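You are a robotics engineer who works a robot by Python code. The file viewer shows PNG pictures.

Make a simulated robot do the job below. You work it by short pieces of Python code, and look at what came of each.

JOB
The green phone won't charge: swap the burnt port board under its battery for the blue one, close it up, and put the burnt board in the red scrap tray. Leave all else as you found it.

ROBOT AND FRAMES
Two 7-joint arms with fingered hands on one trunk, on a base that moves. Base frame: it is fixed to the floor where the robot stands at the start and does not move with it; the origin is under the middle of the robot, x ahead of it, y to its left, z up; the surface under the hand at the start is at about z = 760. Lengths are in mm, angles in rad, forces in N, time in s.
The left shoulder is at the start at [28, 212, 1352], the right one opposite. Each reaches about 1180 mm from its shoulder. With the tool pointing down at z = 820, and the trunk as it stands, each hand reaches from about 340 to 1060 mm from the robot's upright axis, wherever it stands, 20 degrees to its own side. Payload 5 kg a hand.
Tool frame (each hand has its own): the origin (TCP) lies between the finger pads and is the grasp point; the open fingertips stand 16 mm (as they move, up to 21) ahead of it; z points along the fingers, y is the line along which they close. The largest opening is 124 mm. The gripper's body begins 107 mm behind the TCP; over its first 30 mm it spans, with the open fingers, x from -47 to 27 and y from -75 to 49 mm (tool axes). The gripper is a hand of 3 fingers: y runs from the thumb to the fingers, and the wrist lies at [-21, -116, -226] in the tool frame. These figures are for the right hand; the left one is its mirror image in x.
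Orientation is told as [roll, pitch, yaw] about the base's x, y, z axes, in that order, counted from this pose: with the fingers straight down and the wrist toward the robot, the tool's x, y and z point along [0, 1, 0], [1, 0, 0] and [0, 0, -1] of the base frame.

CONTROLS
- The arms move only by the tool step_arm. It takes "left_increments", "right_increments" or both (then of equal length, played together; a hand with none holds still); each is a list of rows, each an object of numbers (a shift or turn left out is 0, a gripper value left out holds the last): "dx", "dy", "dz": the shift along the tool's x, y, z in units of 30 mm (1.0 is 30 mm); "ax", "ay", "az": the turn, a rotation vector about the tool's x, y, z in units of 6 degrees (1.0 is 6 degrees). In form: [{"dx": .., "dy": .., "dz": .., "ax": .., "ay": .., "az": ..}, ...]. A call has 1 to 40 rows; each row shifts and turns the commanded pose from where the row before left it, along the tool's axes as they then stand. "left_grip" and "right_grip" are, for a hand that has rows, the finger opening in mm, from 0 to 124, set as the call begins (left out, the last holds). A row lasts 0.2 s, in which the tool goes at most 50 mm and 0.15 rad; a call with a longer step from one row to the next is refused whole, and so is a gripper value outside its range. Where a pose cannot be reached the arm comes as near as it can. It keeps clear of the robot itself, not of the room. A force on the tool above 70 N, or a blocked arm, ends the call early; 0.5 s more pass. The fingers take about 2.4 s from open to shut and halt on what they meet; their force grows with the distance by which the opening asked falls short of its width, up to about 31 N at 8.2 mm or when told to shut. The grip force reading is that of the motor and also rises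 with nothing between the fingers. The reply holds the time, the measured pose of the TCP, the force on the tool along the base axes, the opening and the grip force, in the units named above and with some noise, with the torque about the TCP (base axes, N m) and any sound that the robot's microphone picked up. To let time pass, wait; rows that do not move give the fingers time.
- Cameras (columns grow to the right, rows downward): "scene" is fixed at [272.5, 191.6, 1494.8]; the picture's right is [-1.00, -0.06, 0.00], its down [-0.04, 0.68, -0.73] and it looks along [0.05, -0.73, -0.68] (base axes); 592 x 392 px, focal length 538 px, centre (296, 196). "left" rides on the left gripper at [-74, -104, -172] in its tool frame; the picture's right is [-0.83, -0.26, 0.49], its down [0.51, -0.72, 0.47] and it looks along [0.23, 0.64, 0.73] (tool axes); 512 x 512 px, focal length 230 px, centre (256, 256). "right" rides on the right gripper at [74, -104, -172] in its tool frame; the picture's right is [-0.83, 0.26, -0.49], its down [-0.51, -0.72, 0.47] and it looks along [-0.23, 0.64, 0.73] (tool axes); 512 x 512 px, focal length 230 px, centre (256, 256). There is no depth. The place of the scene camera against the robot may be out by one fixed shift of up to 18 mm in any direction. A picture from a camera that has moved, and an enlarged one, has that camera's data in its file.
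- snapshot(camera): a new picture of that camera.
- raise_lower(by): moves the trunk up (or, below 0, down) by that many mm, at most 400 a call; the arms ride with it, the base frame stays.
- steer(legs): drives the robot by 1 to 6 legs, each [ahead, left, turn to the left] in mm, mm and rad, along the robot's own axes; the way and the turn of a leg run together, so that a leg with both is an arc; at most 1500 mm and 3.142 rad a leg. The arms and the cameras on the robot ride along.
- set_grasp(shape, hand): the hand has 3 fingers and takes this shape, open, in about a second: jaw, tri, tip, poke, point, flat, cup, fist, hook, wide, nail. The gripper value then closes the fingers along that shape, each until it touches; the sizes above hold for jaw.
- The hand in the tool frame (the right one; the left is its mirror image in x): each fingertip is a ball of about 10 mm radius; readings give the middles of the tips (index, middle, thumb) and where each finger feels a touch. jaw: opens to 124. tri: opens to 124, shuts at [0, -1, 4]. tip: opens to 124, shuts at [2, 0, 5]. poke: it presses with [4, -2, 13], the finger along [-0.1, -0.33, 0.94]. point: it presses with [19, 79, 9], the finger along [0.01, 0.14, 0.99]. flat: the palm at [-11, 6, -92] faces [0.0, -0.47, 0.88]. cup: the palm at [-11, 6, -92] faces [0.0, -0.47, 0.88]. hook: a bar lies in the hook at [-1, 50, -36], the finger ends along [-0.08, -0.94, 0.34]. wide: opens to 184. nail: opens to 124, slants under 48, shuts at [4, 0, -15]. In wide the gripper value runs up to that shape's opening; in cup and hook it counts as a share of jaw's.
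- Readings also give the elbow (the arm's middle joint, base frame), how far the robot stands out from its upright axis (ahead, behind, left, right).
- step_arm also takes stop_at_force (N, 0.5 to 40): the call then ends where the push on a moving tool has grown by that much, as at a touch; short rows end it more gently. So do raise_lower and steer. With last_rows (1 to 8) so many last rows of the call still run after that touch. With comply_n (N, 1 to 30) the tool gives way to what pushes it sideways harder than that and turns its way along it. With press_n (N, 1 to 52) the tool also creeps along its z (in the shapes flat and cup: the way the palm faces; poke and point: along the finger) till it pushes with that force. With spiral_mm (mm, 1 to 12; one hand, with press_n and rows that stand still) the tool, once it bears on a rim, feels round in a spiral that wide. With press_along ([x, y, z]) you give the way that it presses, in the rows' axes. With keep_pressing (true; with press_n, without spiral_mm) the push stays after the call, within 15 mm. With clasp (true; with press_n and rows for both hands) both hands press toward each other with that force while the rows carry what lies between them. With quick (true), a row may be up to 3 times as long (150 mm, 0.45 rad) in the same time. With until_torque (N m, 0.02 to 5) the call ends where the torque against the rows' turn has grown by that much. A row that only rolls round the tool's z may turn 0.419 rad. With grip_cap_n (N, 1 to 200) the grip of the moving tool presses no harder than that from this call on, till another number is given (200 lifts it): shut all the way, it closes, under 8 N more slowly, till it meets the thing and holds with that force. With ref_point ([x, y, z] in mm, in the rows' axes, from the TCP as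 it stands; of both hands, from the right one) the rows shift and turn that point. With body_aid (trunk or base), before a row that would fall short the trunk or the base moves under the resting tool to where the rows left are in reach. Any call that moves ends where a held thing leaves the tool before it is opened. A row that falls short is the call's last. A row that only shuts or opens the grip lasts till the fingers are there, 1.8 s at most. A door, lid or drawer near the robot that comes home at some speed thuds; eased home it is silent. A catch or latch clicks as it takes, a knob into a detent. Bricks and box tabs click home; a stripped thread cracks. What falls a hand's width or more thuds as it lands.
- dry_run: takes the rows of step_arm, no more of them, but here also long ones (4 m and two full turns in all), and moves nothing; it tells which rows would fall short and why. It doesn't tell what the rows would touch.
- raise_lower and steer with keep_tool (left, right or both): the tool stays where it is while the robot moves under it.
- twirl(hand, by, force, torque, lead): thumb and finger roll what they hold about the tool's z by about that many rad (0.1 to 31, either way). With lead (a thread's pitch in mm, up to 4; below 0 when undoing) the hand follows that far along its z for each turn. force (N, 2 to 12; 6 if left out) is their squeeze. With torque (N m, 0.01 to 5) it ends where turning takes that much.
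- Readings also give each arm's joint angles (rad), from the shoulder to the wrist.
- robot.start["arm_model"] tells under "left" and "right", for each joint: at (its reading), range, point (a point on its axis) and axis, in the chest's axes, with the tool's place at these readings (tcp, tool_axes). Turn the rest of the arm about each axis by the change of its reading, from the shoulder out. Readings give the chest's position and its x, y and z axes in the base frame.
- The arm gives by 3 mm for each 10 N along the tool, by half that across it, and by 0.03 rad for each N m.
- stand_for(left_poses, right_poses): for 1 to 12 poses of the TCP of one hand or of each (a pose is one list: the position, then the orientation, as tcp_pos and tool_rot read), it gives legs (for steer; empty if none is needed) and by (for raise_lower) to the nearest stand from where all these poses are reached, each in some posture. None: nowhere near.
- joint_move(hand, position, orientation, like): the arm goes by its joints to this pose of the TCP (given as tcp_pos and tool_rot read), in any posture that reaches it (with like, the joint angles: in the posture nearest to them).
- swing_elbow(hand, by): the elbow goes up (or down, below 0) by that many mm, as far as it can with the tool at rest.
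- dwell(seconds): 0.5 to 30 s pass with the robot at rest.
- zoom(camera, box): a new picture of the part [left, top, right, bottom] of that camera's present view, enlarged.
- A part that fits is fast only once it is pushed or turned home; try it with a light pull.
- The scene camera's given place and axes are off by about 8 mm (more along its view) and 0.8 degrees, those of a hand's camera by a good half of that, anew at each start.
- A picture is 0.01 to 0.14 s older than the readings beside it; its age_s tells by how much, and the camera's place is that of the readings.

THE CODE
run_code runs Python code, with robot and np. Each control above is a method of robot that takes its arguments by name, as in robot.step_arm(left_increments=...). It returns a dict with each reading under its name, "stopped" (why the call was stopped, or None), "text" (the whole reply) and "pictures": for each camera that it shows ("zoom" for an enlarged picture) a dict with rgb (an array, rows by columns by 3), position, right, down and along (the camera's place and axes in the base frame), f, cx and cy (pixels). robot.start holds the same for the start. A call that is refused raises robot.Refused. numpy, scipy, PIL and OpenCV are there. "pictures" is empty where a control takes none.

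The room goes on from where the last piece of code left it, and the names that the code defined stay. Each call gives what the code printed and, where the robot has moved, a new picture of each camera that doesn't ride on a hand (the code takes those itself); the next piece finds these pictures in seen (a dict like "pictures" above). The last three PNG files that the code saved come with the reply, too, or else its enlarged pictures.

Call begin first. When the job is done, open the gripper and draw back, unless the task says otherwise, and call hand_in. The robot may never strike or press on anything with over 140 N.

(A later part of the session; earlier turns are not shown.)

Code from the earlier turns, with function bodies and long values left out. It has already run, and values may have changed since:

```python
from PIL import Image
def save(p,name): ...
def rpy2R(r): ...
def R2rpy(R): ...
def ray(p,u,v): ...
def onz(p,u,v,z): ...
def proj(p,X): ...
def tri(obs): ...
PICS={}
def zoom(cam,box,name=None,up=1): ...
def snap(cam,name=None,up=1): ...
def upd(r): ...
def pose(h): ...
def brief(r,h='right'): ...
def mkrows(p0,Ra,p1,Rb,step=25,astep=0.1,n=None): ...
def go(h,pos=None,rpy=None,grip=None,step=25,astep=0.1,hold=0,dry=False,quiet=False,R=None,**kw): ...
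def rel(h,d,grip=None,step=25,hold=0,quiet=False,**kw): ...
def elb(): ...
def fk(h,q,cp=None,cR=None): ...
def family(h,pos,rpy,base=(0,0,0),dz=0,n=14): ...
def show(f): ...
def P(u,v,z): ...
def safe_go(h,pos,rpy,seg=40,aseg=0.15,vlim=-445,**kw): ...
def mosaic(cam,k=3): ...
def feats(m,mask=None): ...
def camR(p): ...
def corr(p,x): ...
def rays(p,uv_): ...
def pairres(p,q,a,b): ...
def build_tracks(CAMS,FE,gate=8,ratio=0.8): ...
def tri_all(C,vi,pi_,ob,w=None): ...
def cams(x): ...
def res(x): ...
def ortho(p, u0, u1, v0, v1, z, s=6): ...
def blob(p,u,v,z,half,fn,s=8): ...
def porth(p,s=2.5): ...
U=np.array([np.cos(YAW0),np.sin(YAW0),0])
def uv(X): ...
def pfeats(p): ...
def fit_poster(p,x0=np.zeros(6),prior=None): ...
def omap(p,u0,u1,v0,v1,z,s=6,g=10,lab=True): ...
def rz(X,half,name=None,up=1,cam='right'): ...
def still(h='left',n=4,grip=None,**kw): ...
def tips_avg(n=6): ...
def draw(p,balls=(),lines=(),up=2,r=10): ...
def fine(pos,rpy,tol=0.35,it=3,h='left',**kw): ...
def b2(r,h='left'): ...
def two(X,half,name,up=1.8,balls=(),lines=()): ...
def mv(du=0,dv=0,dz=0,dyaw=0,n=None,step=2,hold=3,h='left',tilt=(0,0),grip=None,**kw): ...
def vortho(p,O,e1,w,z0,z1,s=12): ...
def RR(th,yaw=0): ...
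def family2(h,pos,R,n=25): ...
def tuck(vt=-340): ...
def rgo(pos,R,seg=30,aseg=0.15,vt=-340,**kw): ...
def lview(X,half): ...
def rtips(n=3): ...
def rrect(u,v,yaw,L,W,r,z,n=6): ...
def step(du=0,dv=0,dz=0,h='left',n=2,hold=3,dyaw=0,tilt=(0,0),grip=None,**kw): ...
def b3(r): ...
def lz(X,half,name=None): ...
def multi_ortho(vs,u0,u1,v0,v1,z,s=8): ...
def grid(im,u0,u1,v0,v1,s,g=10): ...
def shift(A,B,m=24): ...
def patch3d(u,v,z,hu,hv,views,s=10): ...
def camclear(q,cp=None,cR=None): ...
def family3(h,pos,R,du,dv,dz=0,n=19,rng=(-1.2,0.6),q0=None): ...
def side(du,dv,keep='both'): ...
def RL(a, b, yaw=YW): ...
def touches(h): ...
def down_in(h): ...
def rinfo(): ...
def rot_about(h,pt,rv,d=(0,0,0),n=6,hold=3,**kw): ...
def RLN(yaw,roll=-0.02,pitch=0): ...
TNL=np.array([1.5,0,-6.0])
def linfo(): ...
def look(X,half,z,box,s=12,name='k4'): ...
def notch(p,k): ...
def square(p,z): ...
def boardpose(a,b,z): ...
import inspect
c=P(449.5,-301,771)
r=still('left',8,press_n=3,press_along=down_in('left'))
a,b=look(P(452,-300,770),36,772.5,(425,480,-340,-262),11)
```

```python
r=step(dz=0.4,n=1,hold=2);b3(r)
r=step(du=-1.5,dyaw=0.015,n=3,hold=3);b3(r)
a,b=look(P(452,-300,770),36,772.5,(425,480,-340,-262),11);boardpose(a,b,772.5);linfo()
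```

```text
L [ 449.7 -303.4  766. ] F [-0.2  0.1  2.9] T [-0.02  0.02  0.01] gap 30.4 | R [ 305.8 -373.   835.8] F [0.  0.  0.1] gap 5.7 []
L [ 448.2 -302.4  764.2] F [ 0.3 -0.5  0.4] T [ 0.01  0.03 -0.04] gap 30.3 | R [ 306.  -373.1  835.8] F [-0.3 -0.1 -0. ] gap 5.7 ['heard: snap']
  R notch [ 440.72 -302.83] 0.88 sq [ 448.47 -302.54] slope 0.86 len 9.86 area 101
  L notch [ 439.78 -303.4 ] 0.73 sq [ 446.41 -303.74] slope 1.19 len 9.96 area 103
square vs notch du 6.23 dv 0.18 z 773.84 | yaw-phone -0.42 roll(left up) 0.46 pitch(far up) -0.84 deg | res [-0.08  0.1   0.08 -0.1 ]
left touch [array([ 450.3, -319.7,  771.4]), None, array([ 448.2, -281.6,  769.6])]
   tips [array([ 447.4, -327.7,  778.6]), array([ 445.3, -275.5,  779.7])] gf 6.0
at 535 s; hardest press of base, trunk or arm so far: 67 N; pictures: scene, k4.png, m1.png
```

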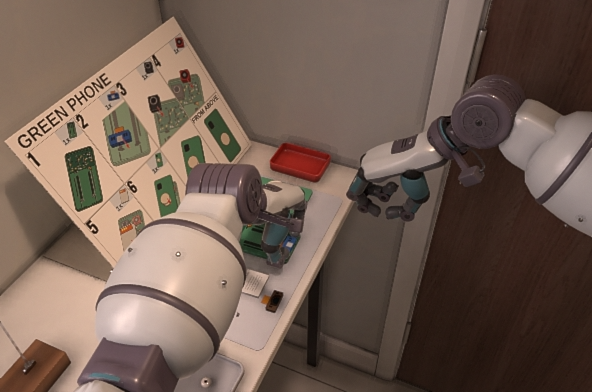

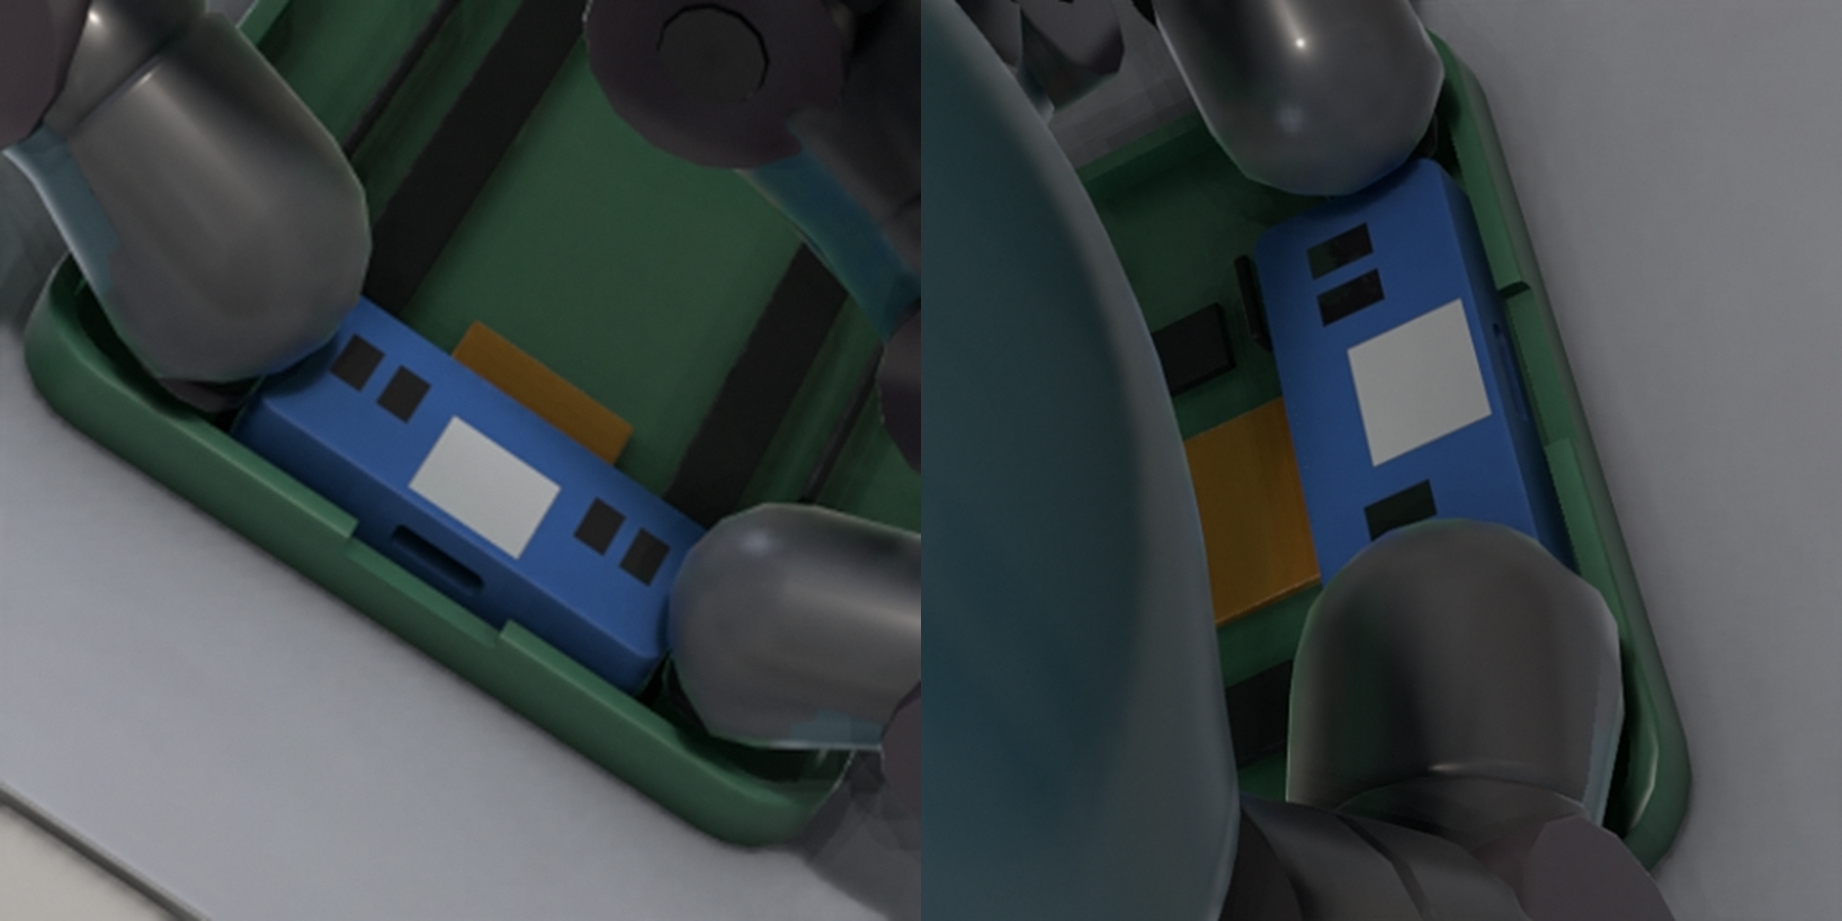

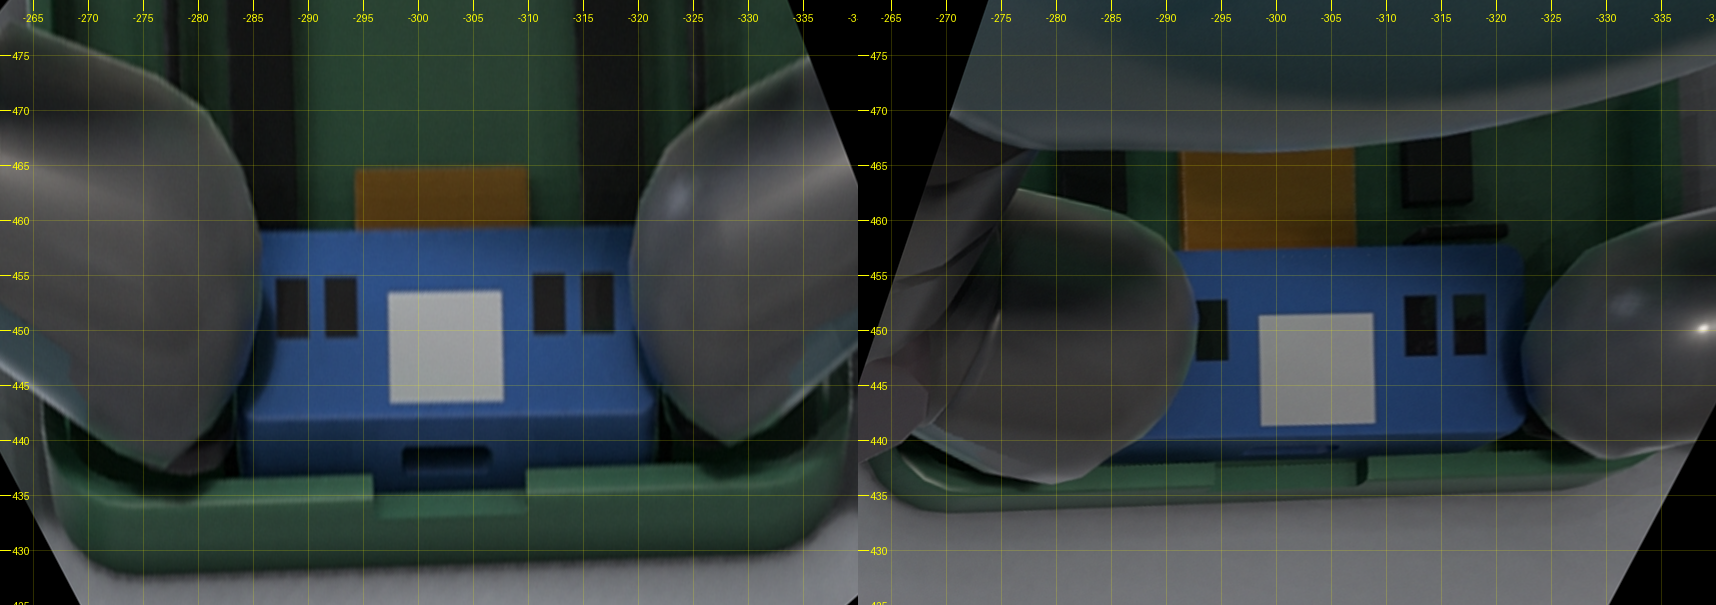

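```python
r=still('left',8,press_n=4,press_along=down_in('left'));b3(r)
a,b=look(P(452,-300,770),36,772.5,(425,480,-340,-262),11);boardpose(a,b,772.5);linfo()
Image.open('m1.png').save('m0.png')
for i in range(4):
    r=step(dz=1.0,n=1,hold=3);F=b3(r)
a,b=look(P(452,-300,770),36,772.5,(425,480,-340,-262),11);boardpose(a,b,772.5);linfo()
```

```text
L [ 448.2 -302.5  763.9] F [-0.1  0.7  3.8] T [ 0.02  0.02 -0.03] gap 30.5 | R [ 305.8 -372.9  835.9] F [ 0.2  0.1 -0.1] gap 5.7 []
  R notch [ 440.8  -302.83] 0.82 sq [ 448.57 -302.41] slope 1.96 len 9.87 area 101
  L notch [ 439.87 -303.48] 0.7 sq [ 446.51 -303.67] slope 1.91 len 9.97 area 103
square vs notch du 6.26 dv 0.31 z 773.83 | yaw-phone 0.11 roll(left up) -0.07 pitch(far up) -0.83 deg | res [-0.09  0.1   0.09 -0.1 ]
left touch [array([ 450.8, -319.8,  770.9]), None, array([ 448.8, -282.9,  769.1])]
   tips [array([ 447.3, -327.8,  778.3]), array([ 445.4, -275.6,  779.4])] gf 5.8
L [ 448.3 -302.5  764.1] F [0.  0.1 0.4] T [ 0.08 -0.   -0.07] gap 30.3 | R [ 306.1 -373.1  836.1] F [ 0.2 -0.  -0.1] gap 5.7 []
L [ 448.4 -302.4  764.2] F [-0.3 -0.1  0.1] T [ 0.01 -0.01 -0.04] gap 30.3 | R [ 306.  -373.1  835.9] F [ 0.3 -0.2  0.2] gap 5.7 []
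L [ 448.3 -302.1  765.2] F [-0.5 -0.3 -0.8] T [-0.02 -0.03 -0.02] gap 30.7 | R [ 306.  -373.1  835.8] F [ 0.2 -0.1 -0.1] gap 5.7 []
L [ 447.8 -303.3  766. ] F [-0.1 -0.1 -0.6] T [-0.02  0.02 -0.09] gap 30.7 | R [ 306.  -373.1  835.7] F [ 0.2 -0.2  0.1] gap 5.7 []
  R notch [ 441.22 -306.5 ] 0.35 sq [ 450.68 -302.41] slope 2.67 len 9.81 area 101
  L notch [ 441.7  -302.15] 0.59 sq [ 448.6  -302.16] slope 2.68 len 9.94 area 103
square vs notch du 4.70 dv 3.32 z 777.33 | yaw-phone 0.90 roll(left up) 0.01 pitch(far up) -1.01 deg | res [ 0.48 -0.57 -0.48  0.57]
left touch [array([ 451. , -320.3,  773.4]), None, array([ 449. , -283.1,  771.3])]
   tips [array([ 447. , -328.6,  780.4]), array([ 445. , -276.4,  781.5])] gf 5.7
at 540 s; hardest press of base, trunk or arm so far: 67 N; pictures: scene, m0.png, k4.png, m1.png
```

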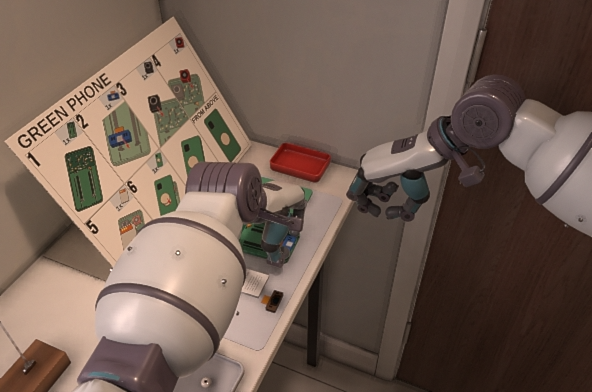

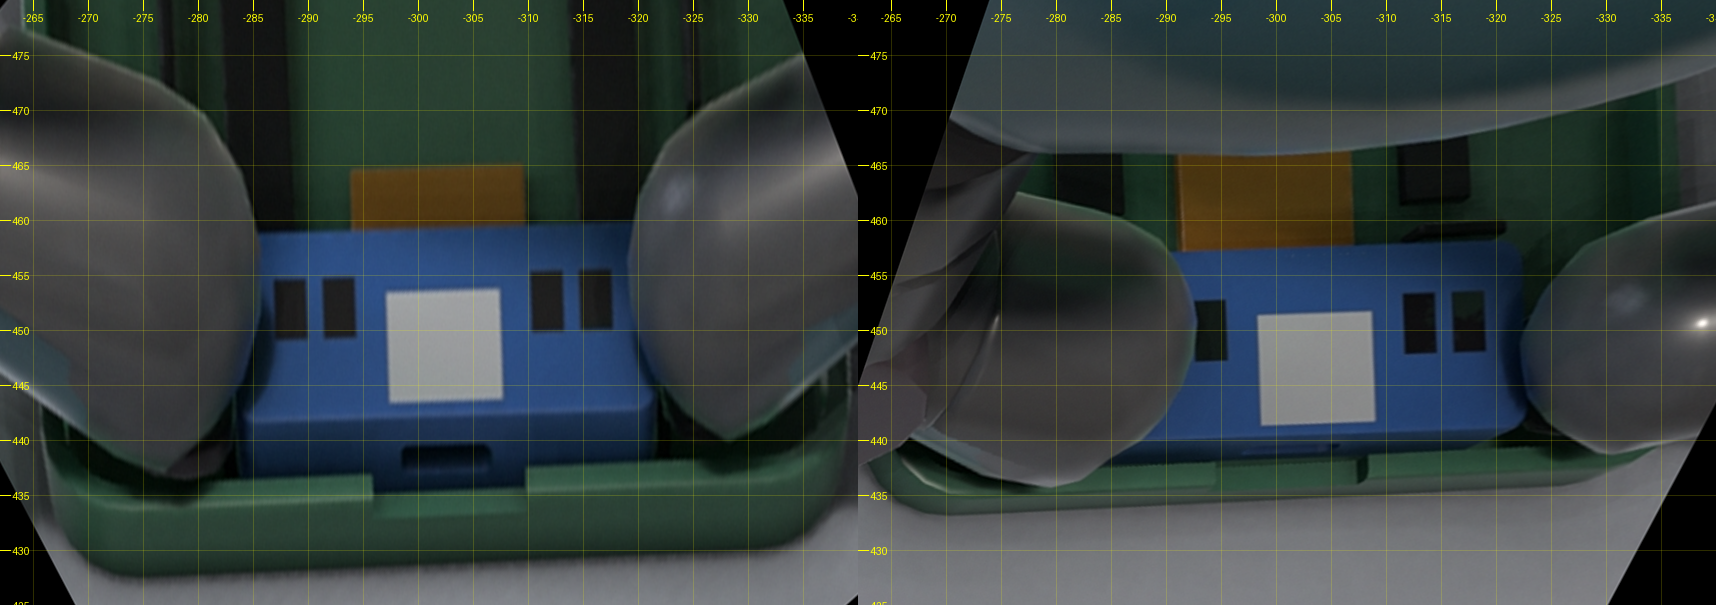

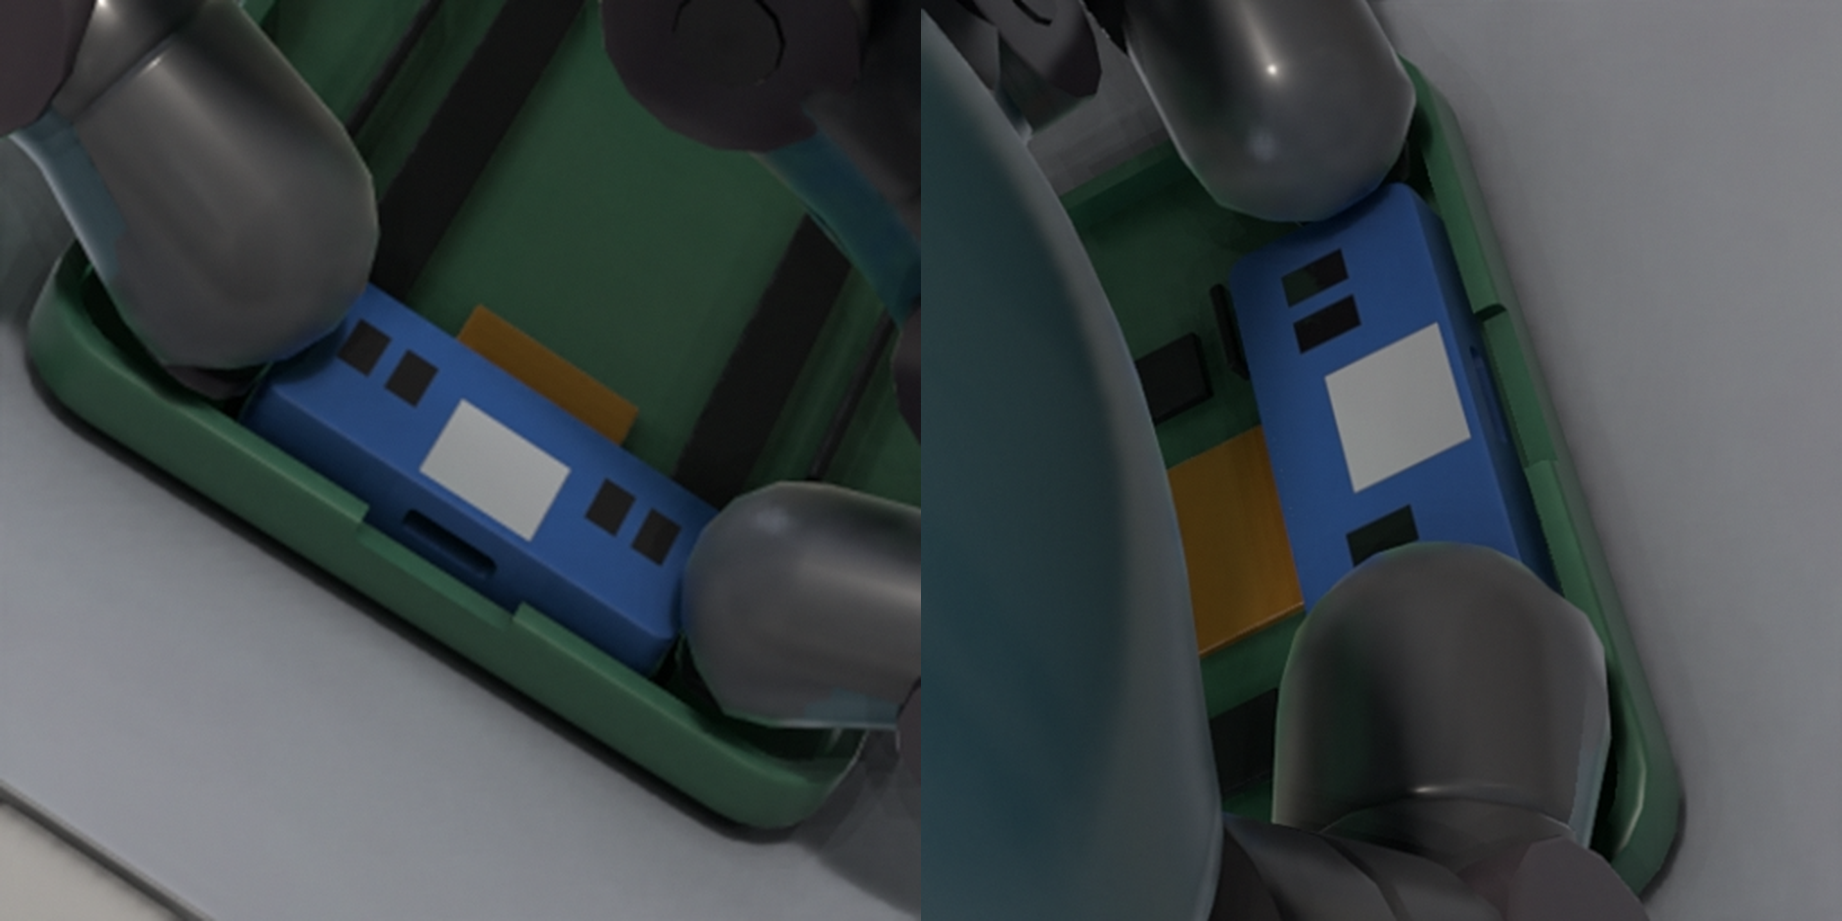

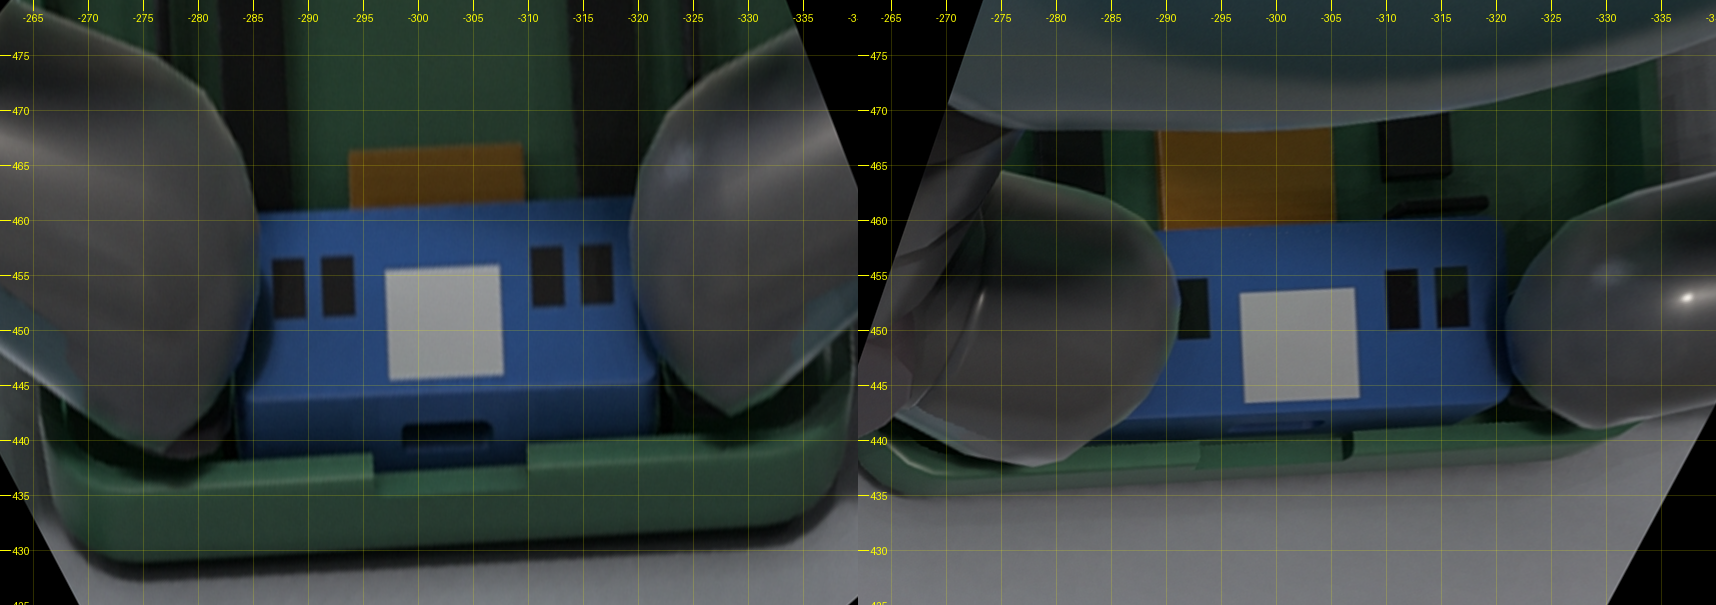

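```python
for i in range(5):
    r=step(dz=-1.0,n=1,hold=3);F=b3(r)
    if F[2]>1.0:break
r=still('left',4,grip=37);b3(r);linfo()
r=step(dz=8,n=4,hold=2);b3(r)
r=step(dz=32,n=4,hold=2);b3(r)
a,b=look(P(495,-300,770),70,770,(425,565,-350,-250),7)
```

```text
L [ 448.3 -303.   765.3] F [ 0.2 -0.  -0.7] T [ 0.03  0.03 -0.03] gap 30.7 | R [ 306.  -373.1  835.7] F [-0.3 -0.1 -0. ] gap 5.7 []
L [ 448.7 -303.9  765.6] F [ 0.1 -0.1  0.6] T [ 0.05 -0.01 -0.02] gap 30.7 | R [ 305.9 -373.1  835.6] F [ 0.   0.1 -0. ] gap 5.7 []
L [ 448.7 -304.   765.5] F [0.1 0.1 1.9] T [ 0.02  0.03 -0.03] gap 30.6 | R [ 305.8 -373.   835.6] F [-0.4  0.2 -0. ] gap 5.7 []
L [ 449.5 -302.4  764.6] F [0.2 0.1 0.7] T [-0.03  0.02  0.02] gap 36.0 | R [ 306.  -373.1  835.8] F [ 0.3 -0.   0. ] gap 5.7 []
left no touch
   tips [array([ 448.1, -330.2,  779.4]), array([ 446.5, -271.5,  780. ])] gf 0.0
L [ 447.7 -303.1  772.2] F [-0.3  0.1 -0.3] T [ 0.02  0.02 -0.02] gap 35.9 | R [ 305.9 -373.   835.7] F [ 0.2 -0.1  0.5] gap 5.7 []
L [ 448.1 -303.   805.1] F [0.  0.2 0. ] T [-0.01  0.03  0.01] gap 35.9 | R [ 305.9 -373.1  835.6] F [-0.1 -0.  -0.4] gap 5.7 []
at 547 s; hardest press of base, trunk or arm so far: 67 N; pictures: scene, k4.png, m1.png
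```

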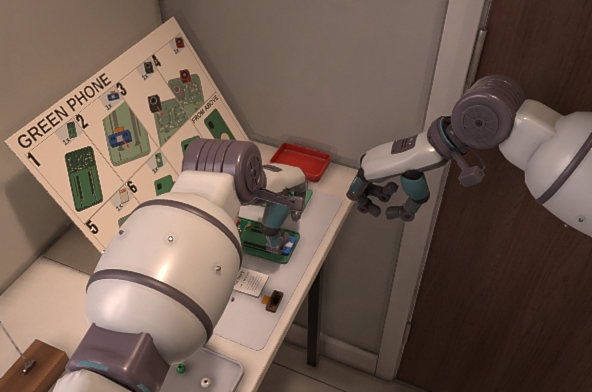

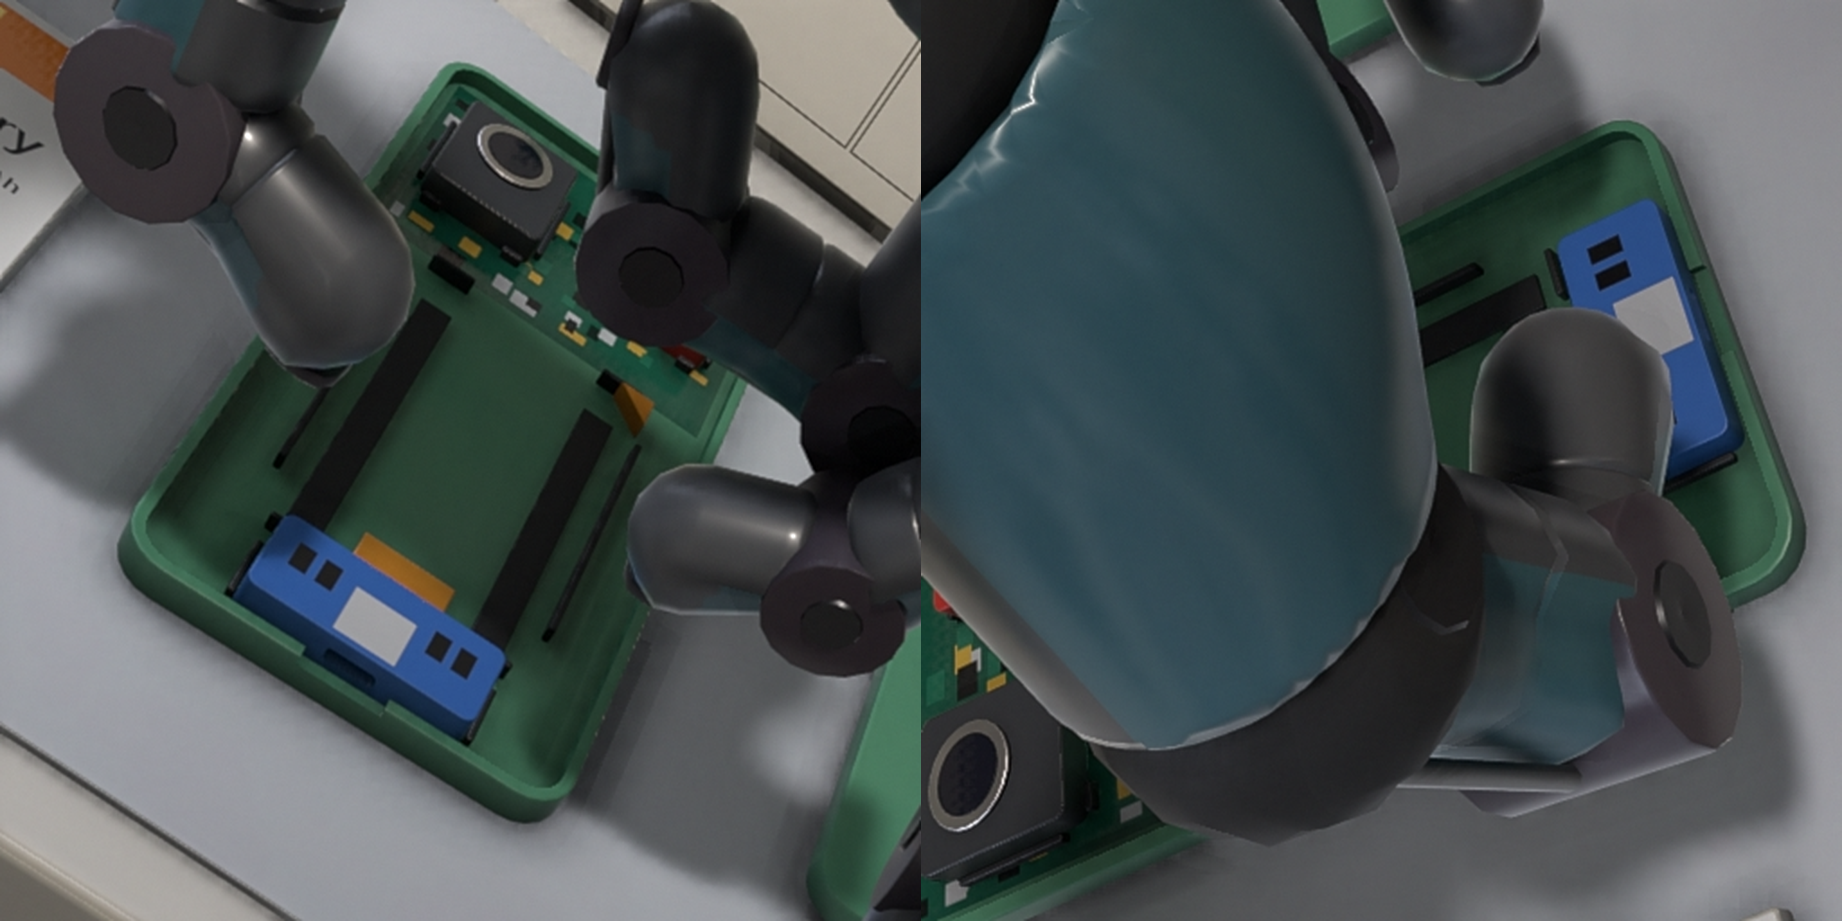

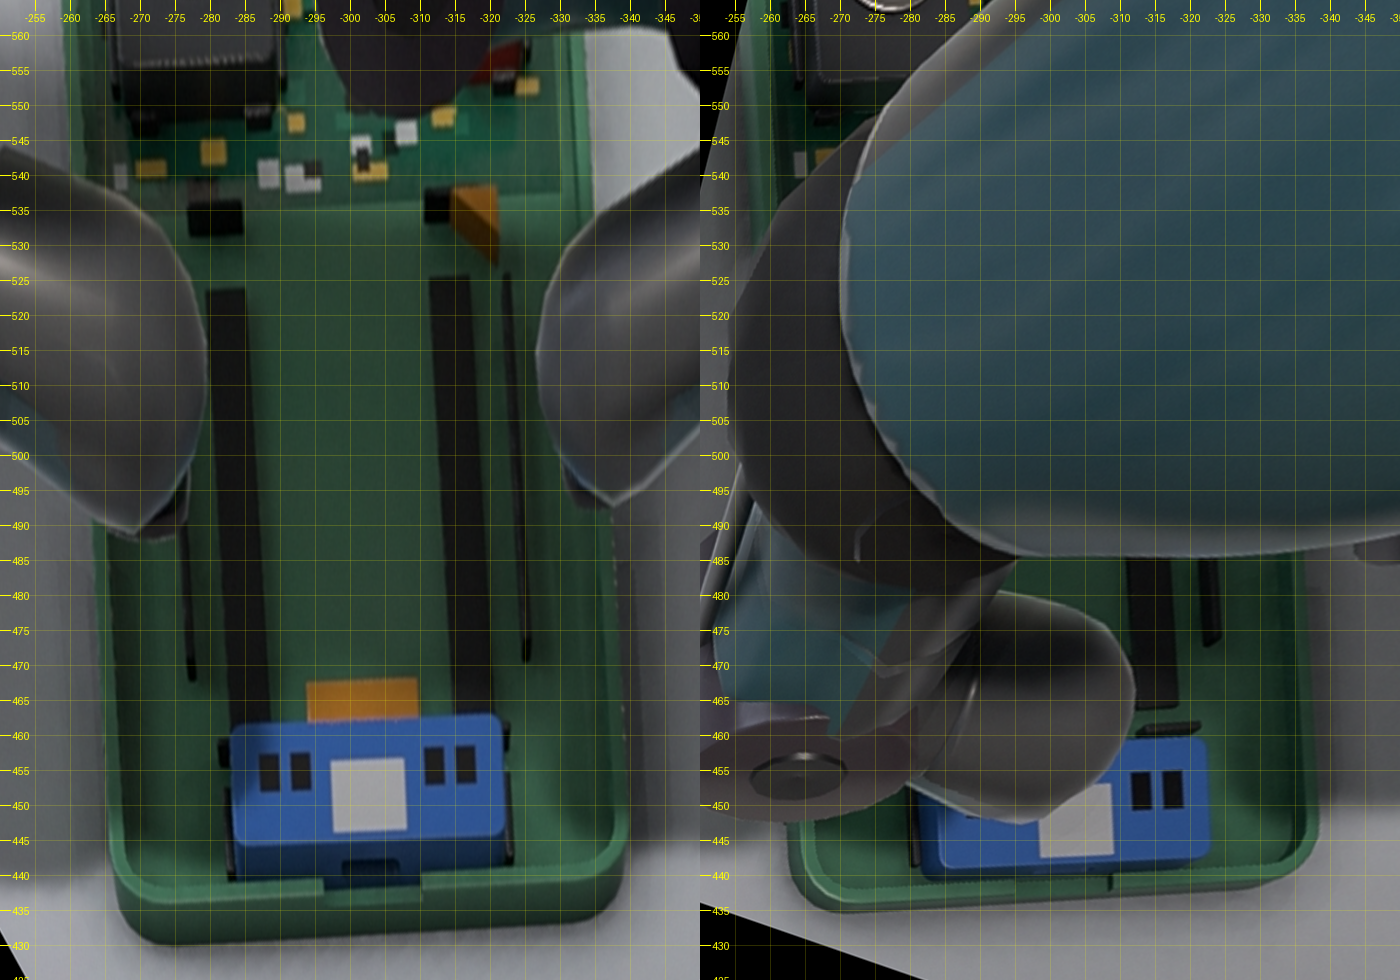

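```python
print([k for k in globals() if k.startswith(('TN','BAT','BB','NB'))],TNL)
r=go('left',P(484,-206,815),R=RLN(0.035),grip=46,hold=3,quiet=True);b3(r)
a,b=look(P(510,-300,768),85,767.6,(425,600,-350,-250),5.5,name='k3')
PH_A,PH_B=a,b
Image.open('m1.png').save('m0.png')
a,b=look(P(486,-206,769),60,769.2,(435,535,-246,-166),9)
linfo()
```

```text
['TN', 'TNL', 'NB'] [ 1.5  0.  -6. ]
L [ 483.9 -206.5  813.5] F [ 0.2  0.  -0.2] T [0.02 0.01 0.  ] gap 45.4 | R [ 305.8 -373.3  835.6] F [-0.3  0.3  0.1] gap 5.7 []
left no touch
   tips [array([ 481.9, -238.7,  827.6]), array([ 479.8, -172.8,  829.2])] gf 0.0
at 549 s; hardest press of base, trunk or arm so far: 67 N; pictures: scene, m0.png, k4.png, m1.png
```

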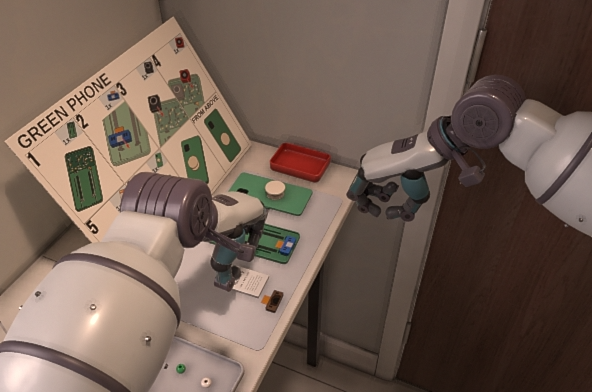

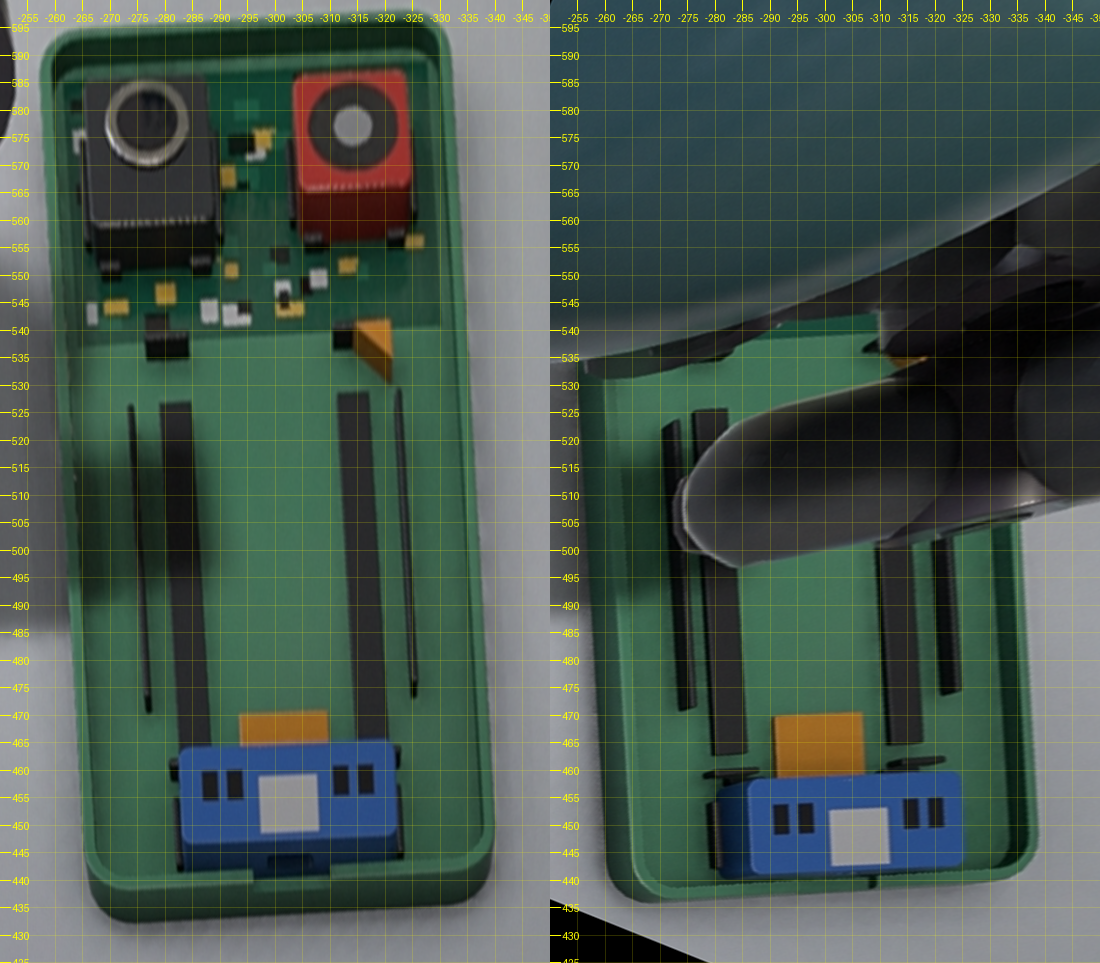

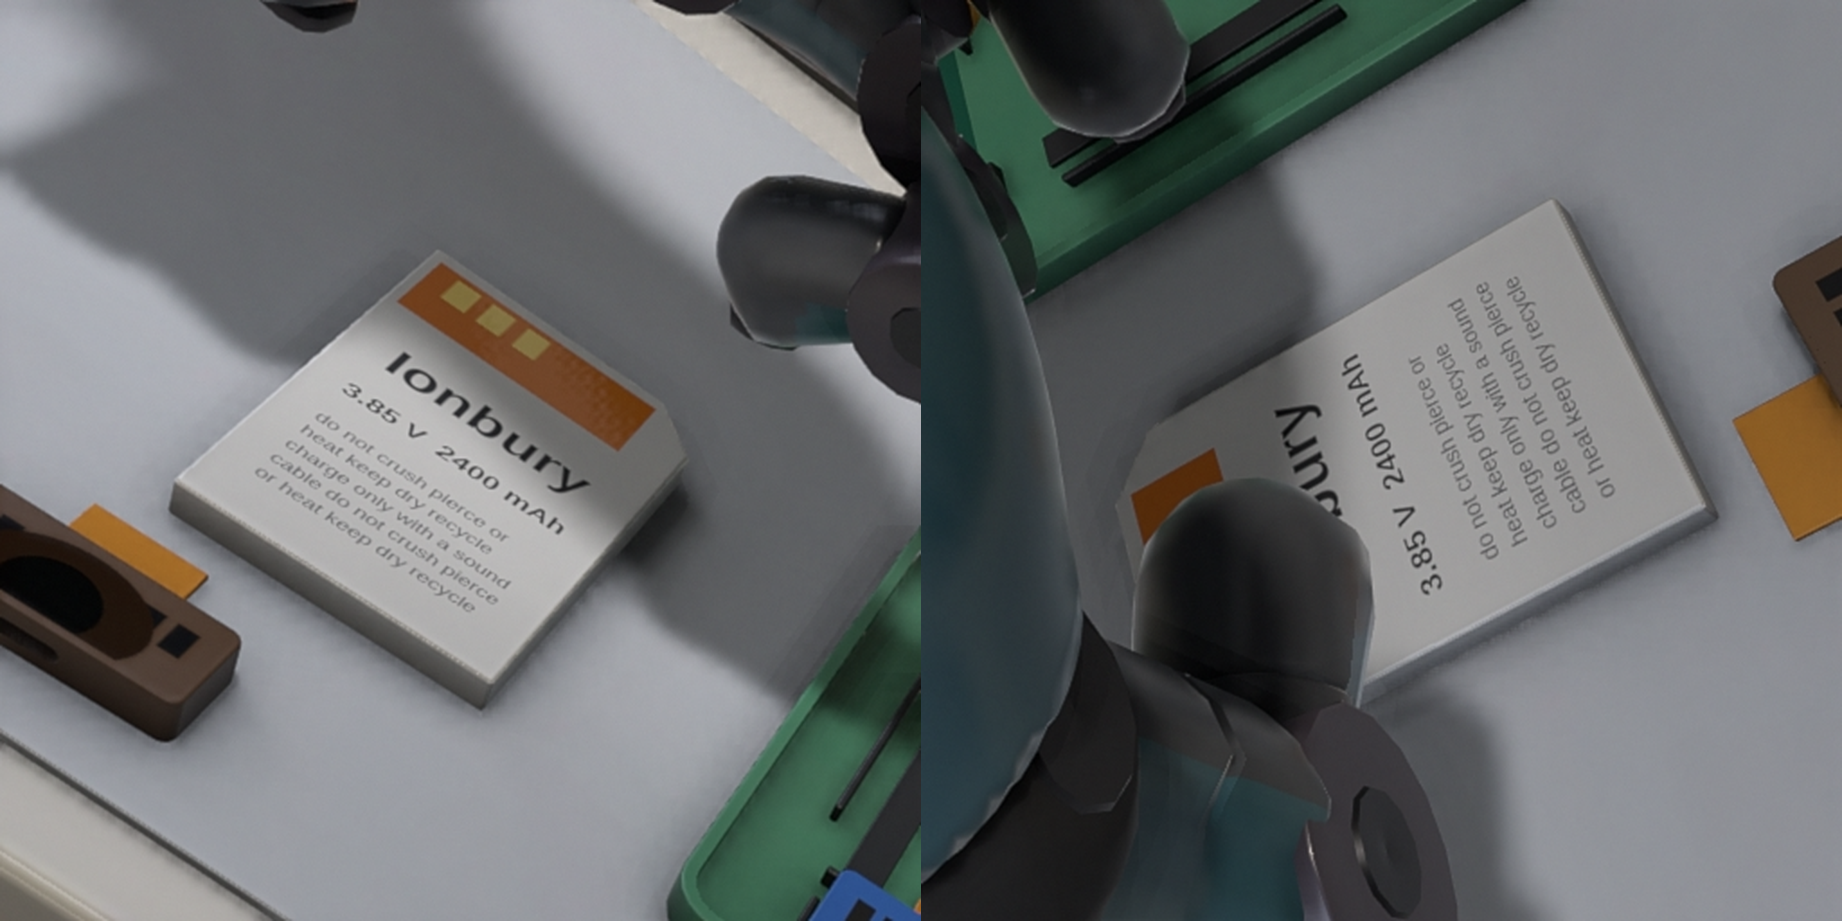

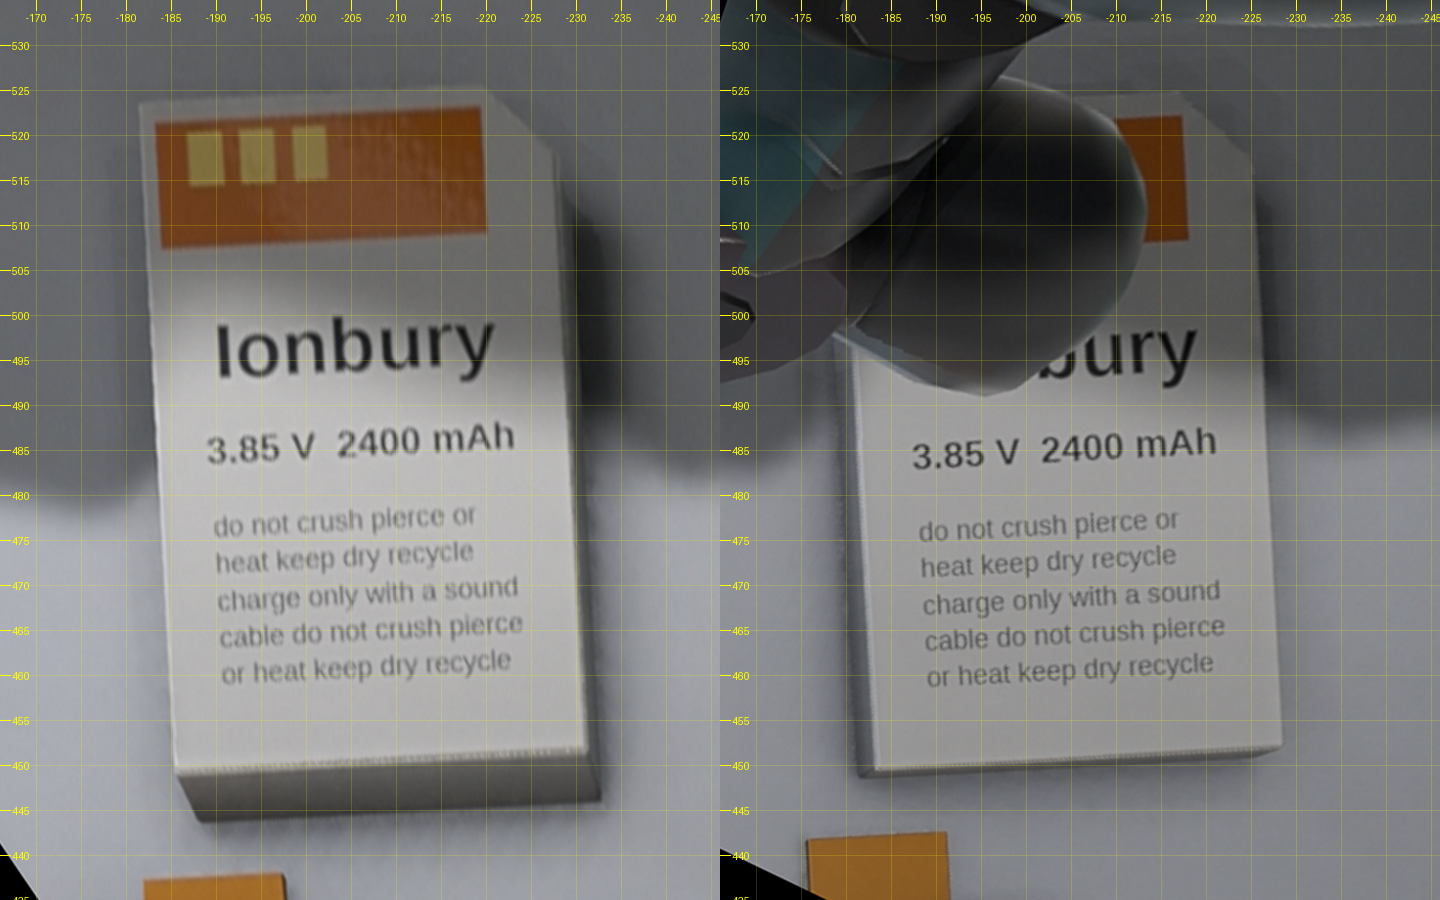

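```python
r=go('left',P(486,-204.8,772),R=RLN(0.052),hold=4,quiet=True,step=12);b3(r);linfo()
a,b=look(P(486,-206,769),60,768,(435,535,-246,-166),9)
```

```text
L [ 485.8 -204.   772.5] F [ 0.2 -0.2 -0.4] T [-0.02  0.    0.  ] gap 45.4 | R [ 306.  -373.1  835.7] F [ 0.1  0.3 -0.1] gap 5.7 []
left no touch
   tips [array([ 484.4, -236.3,  786.7]), array([ 481. , -170.4,  788.2])] gf 0.1
at 551 s; hardest press of base, trunk or arm so far: 67 N; pictures: scene, k4.png, m1.png
```

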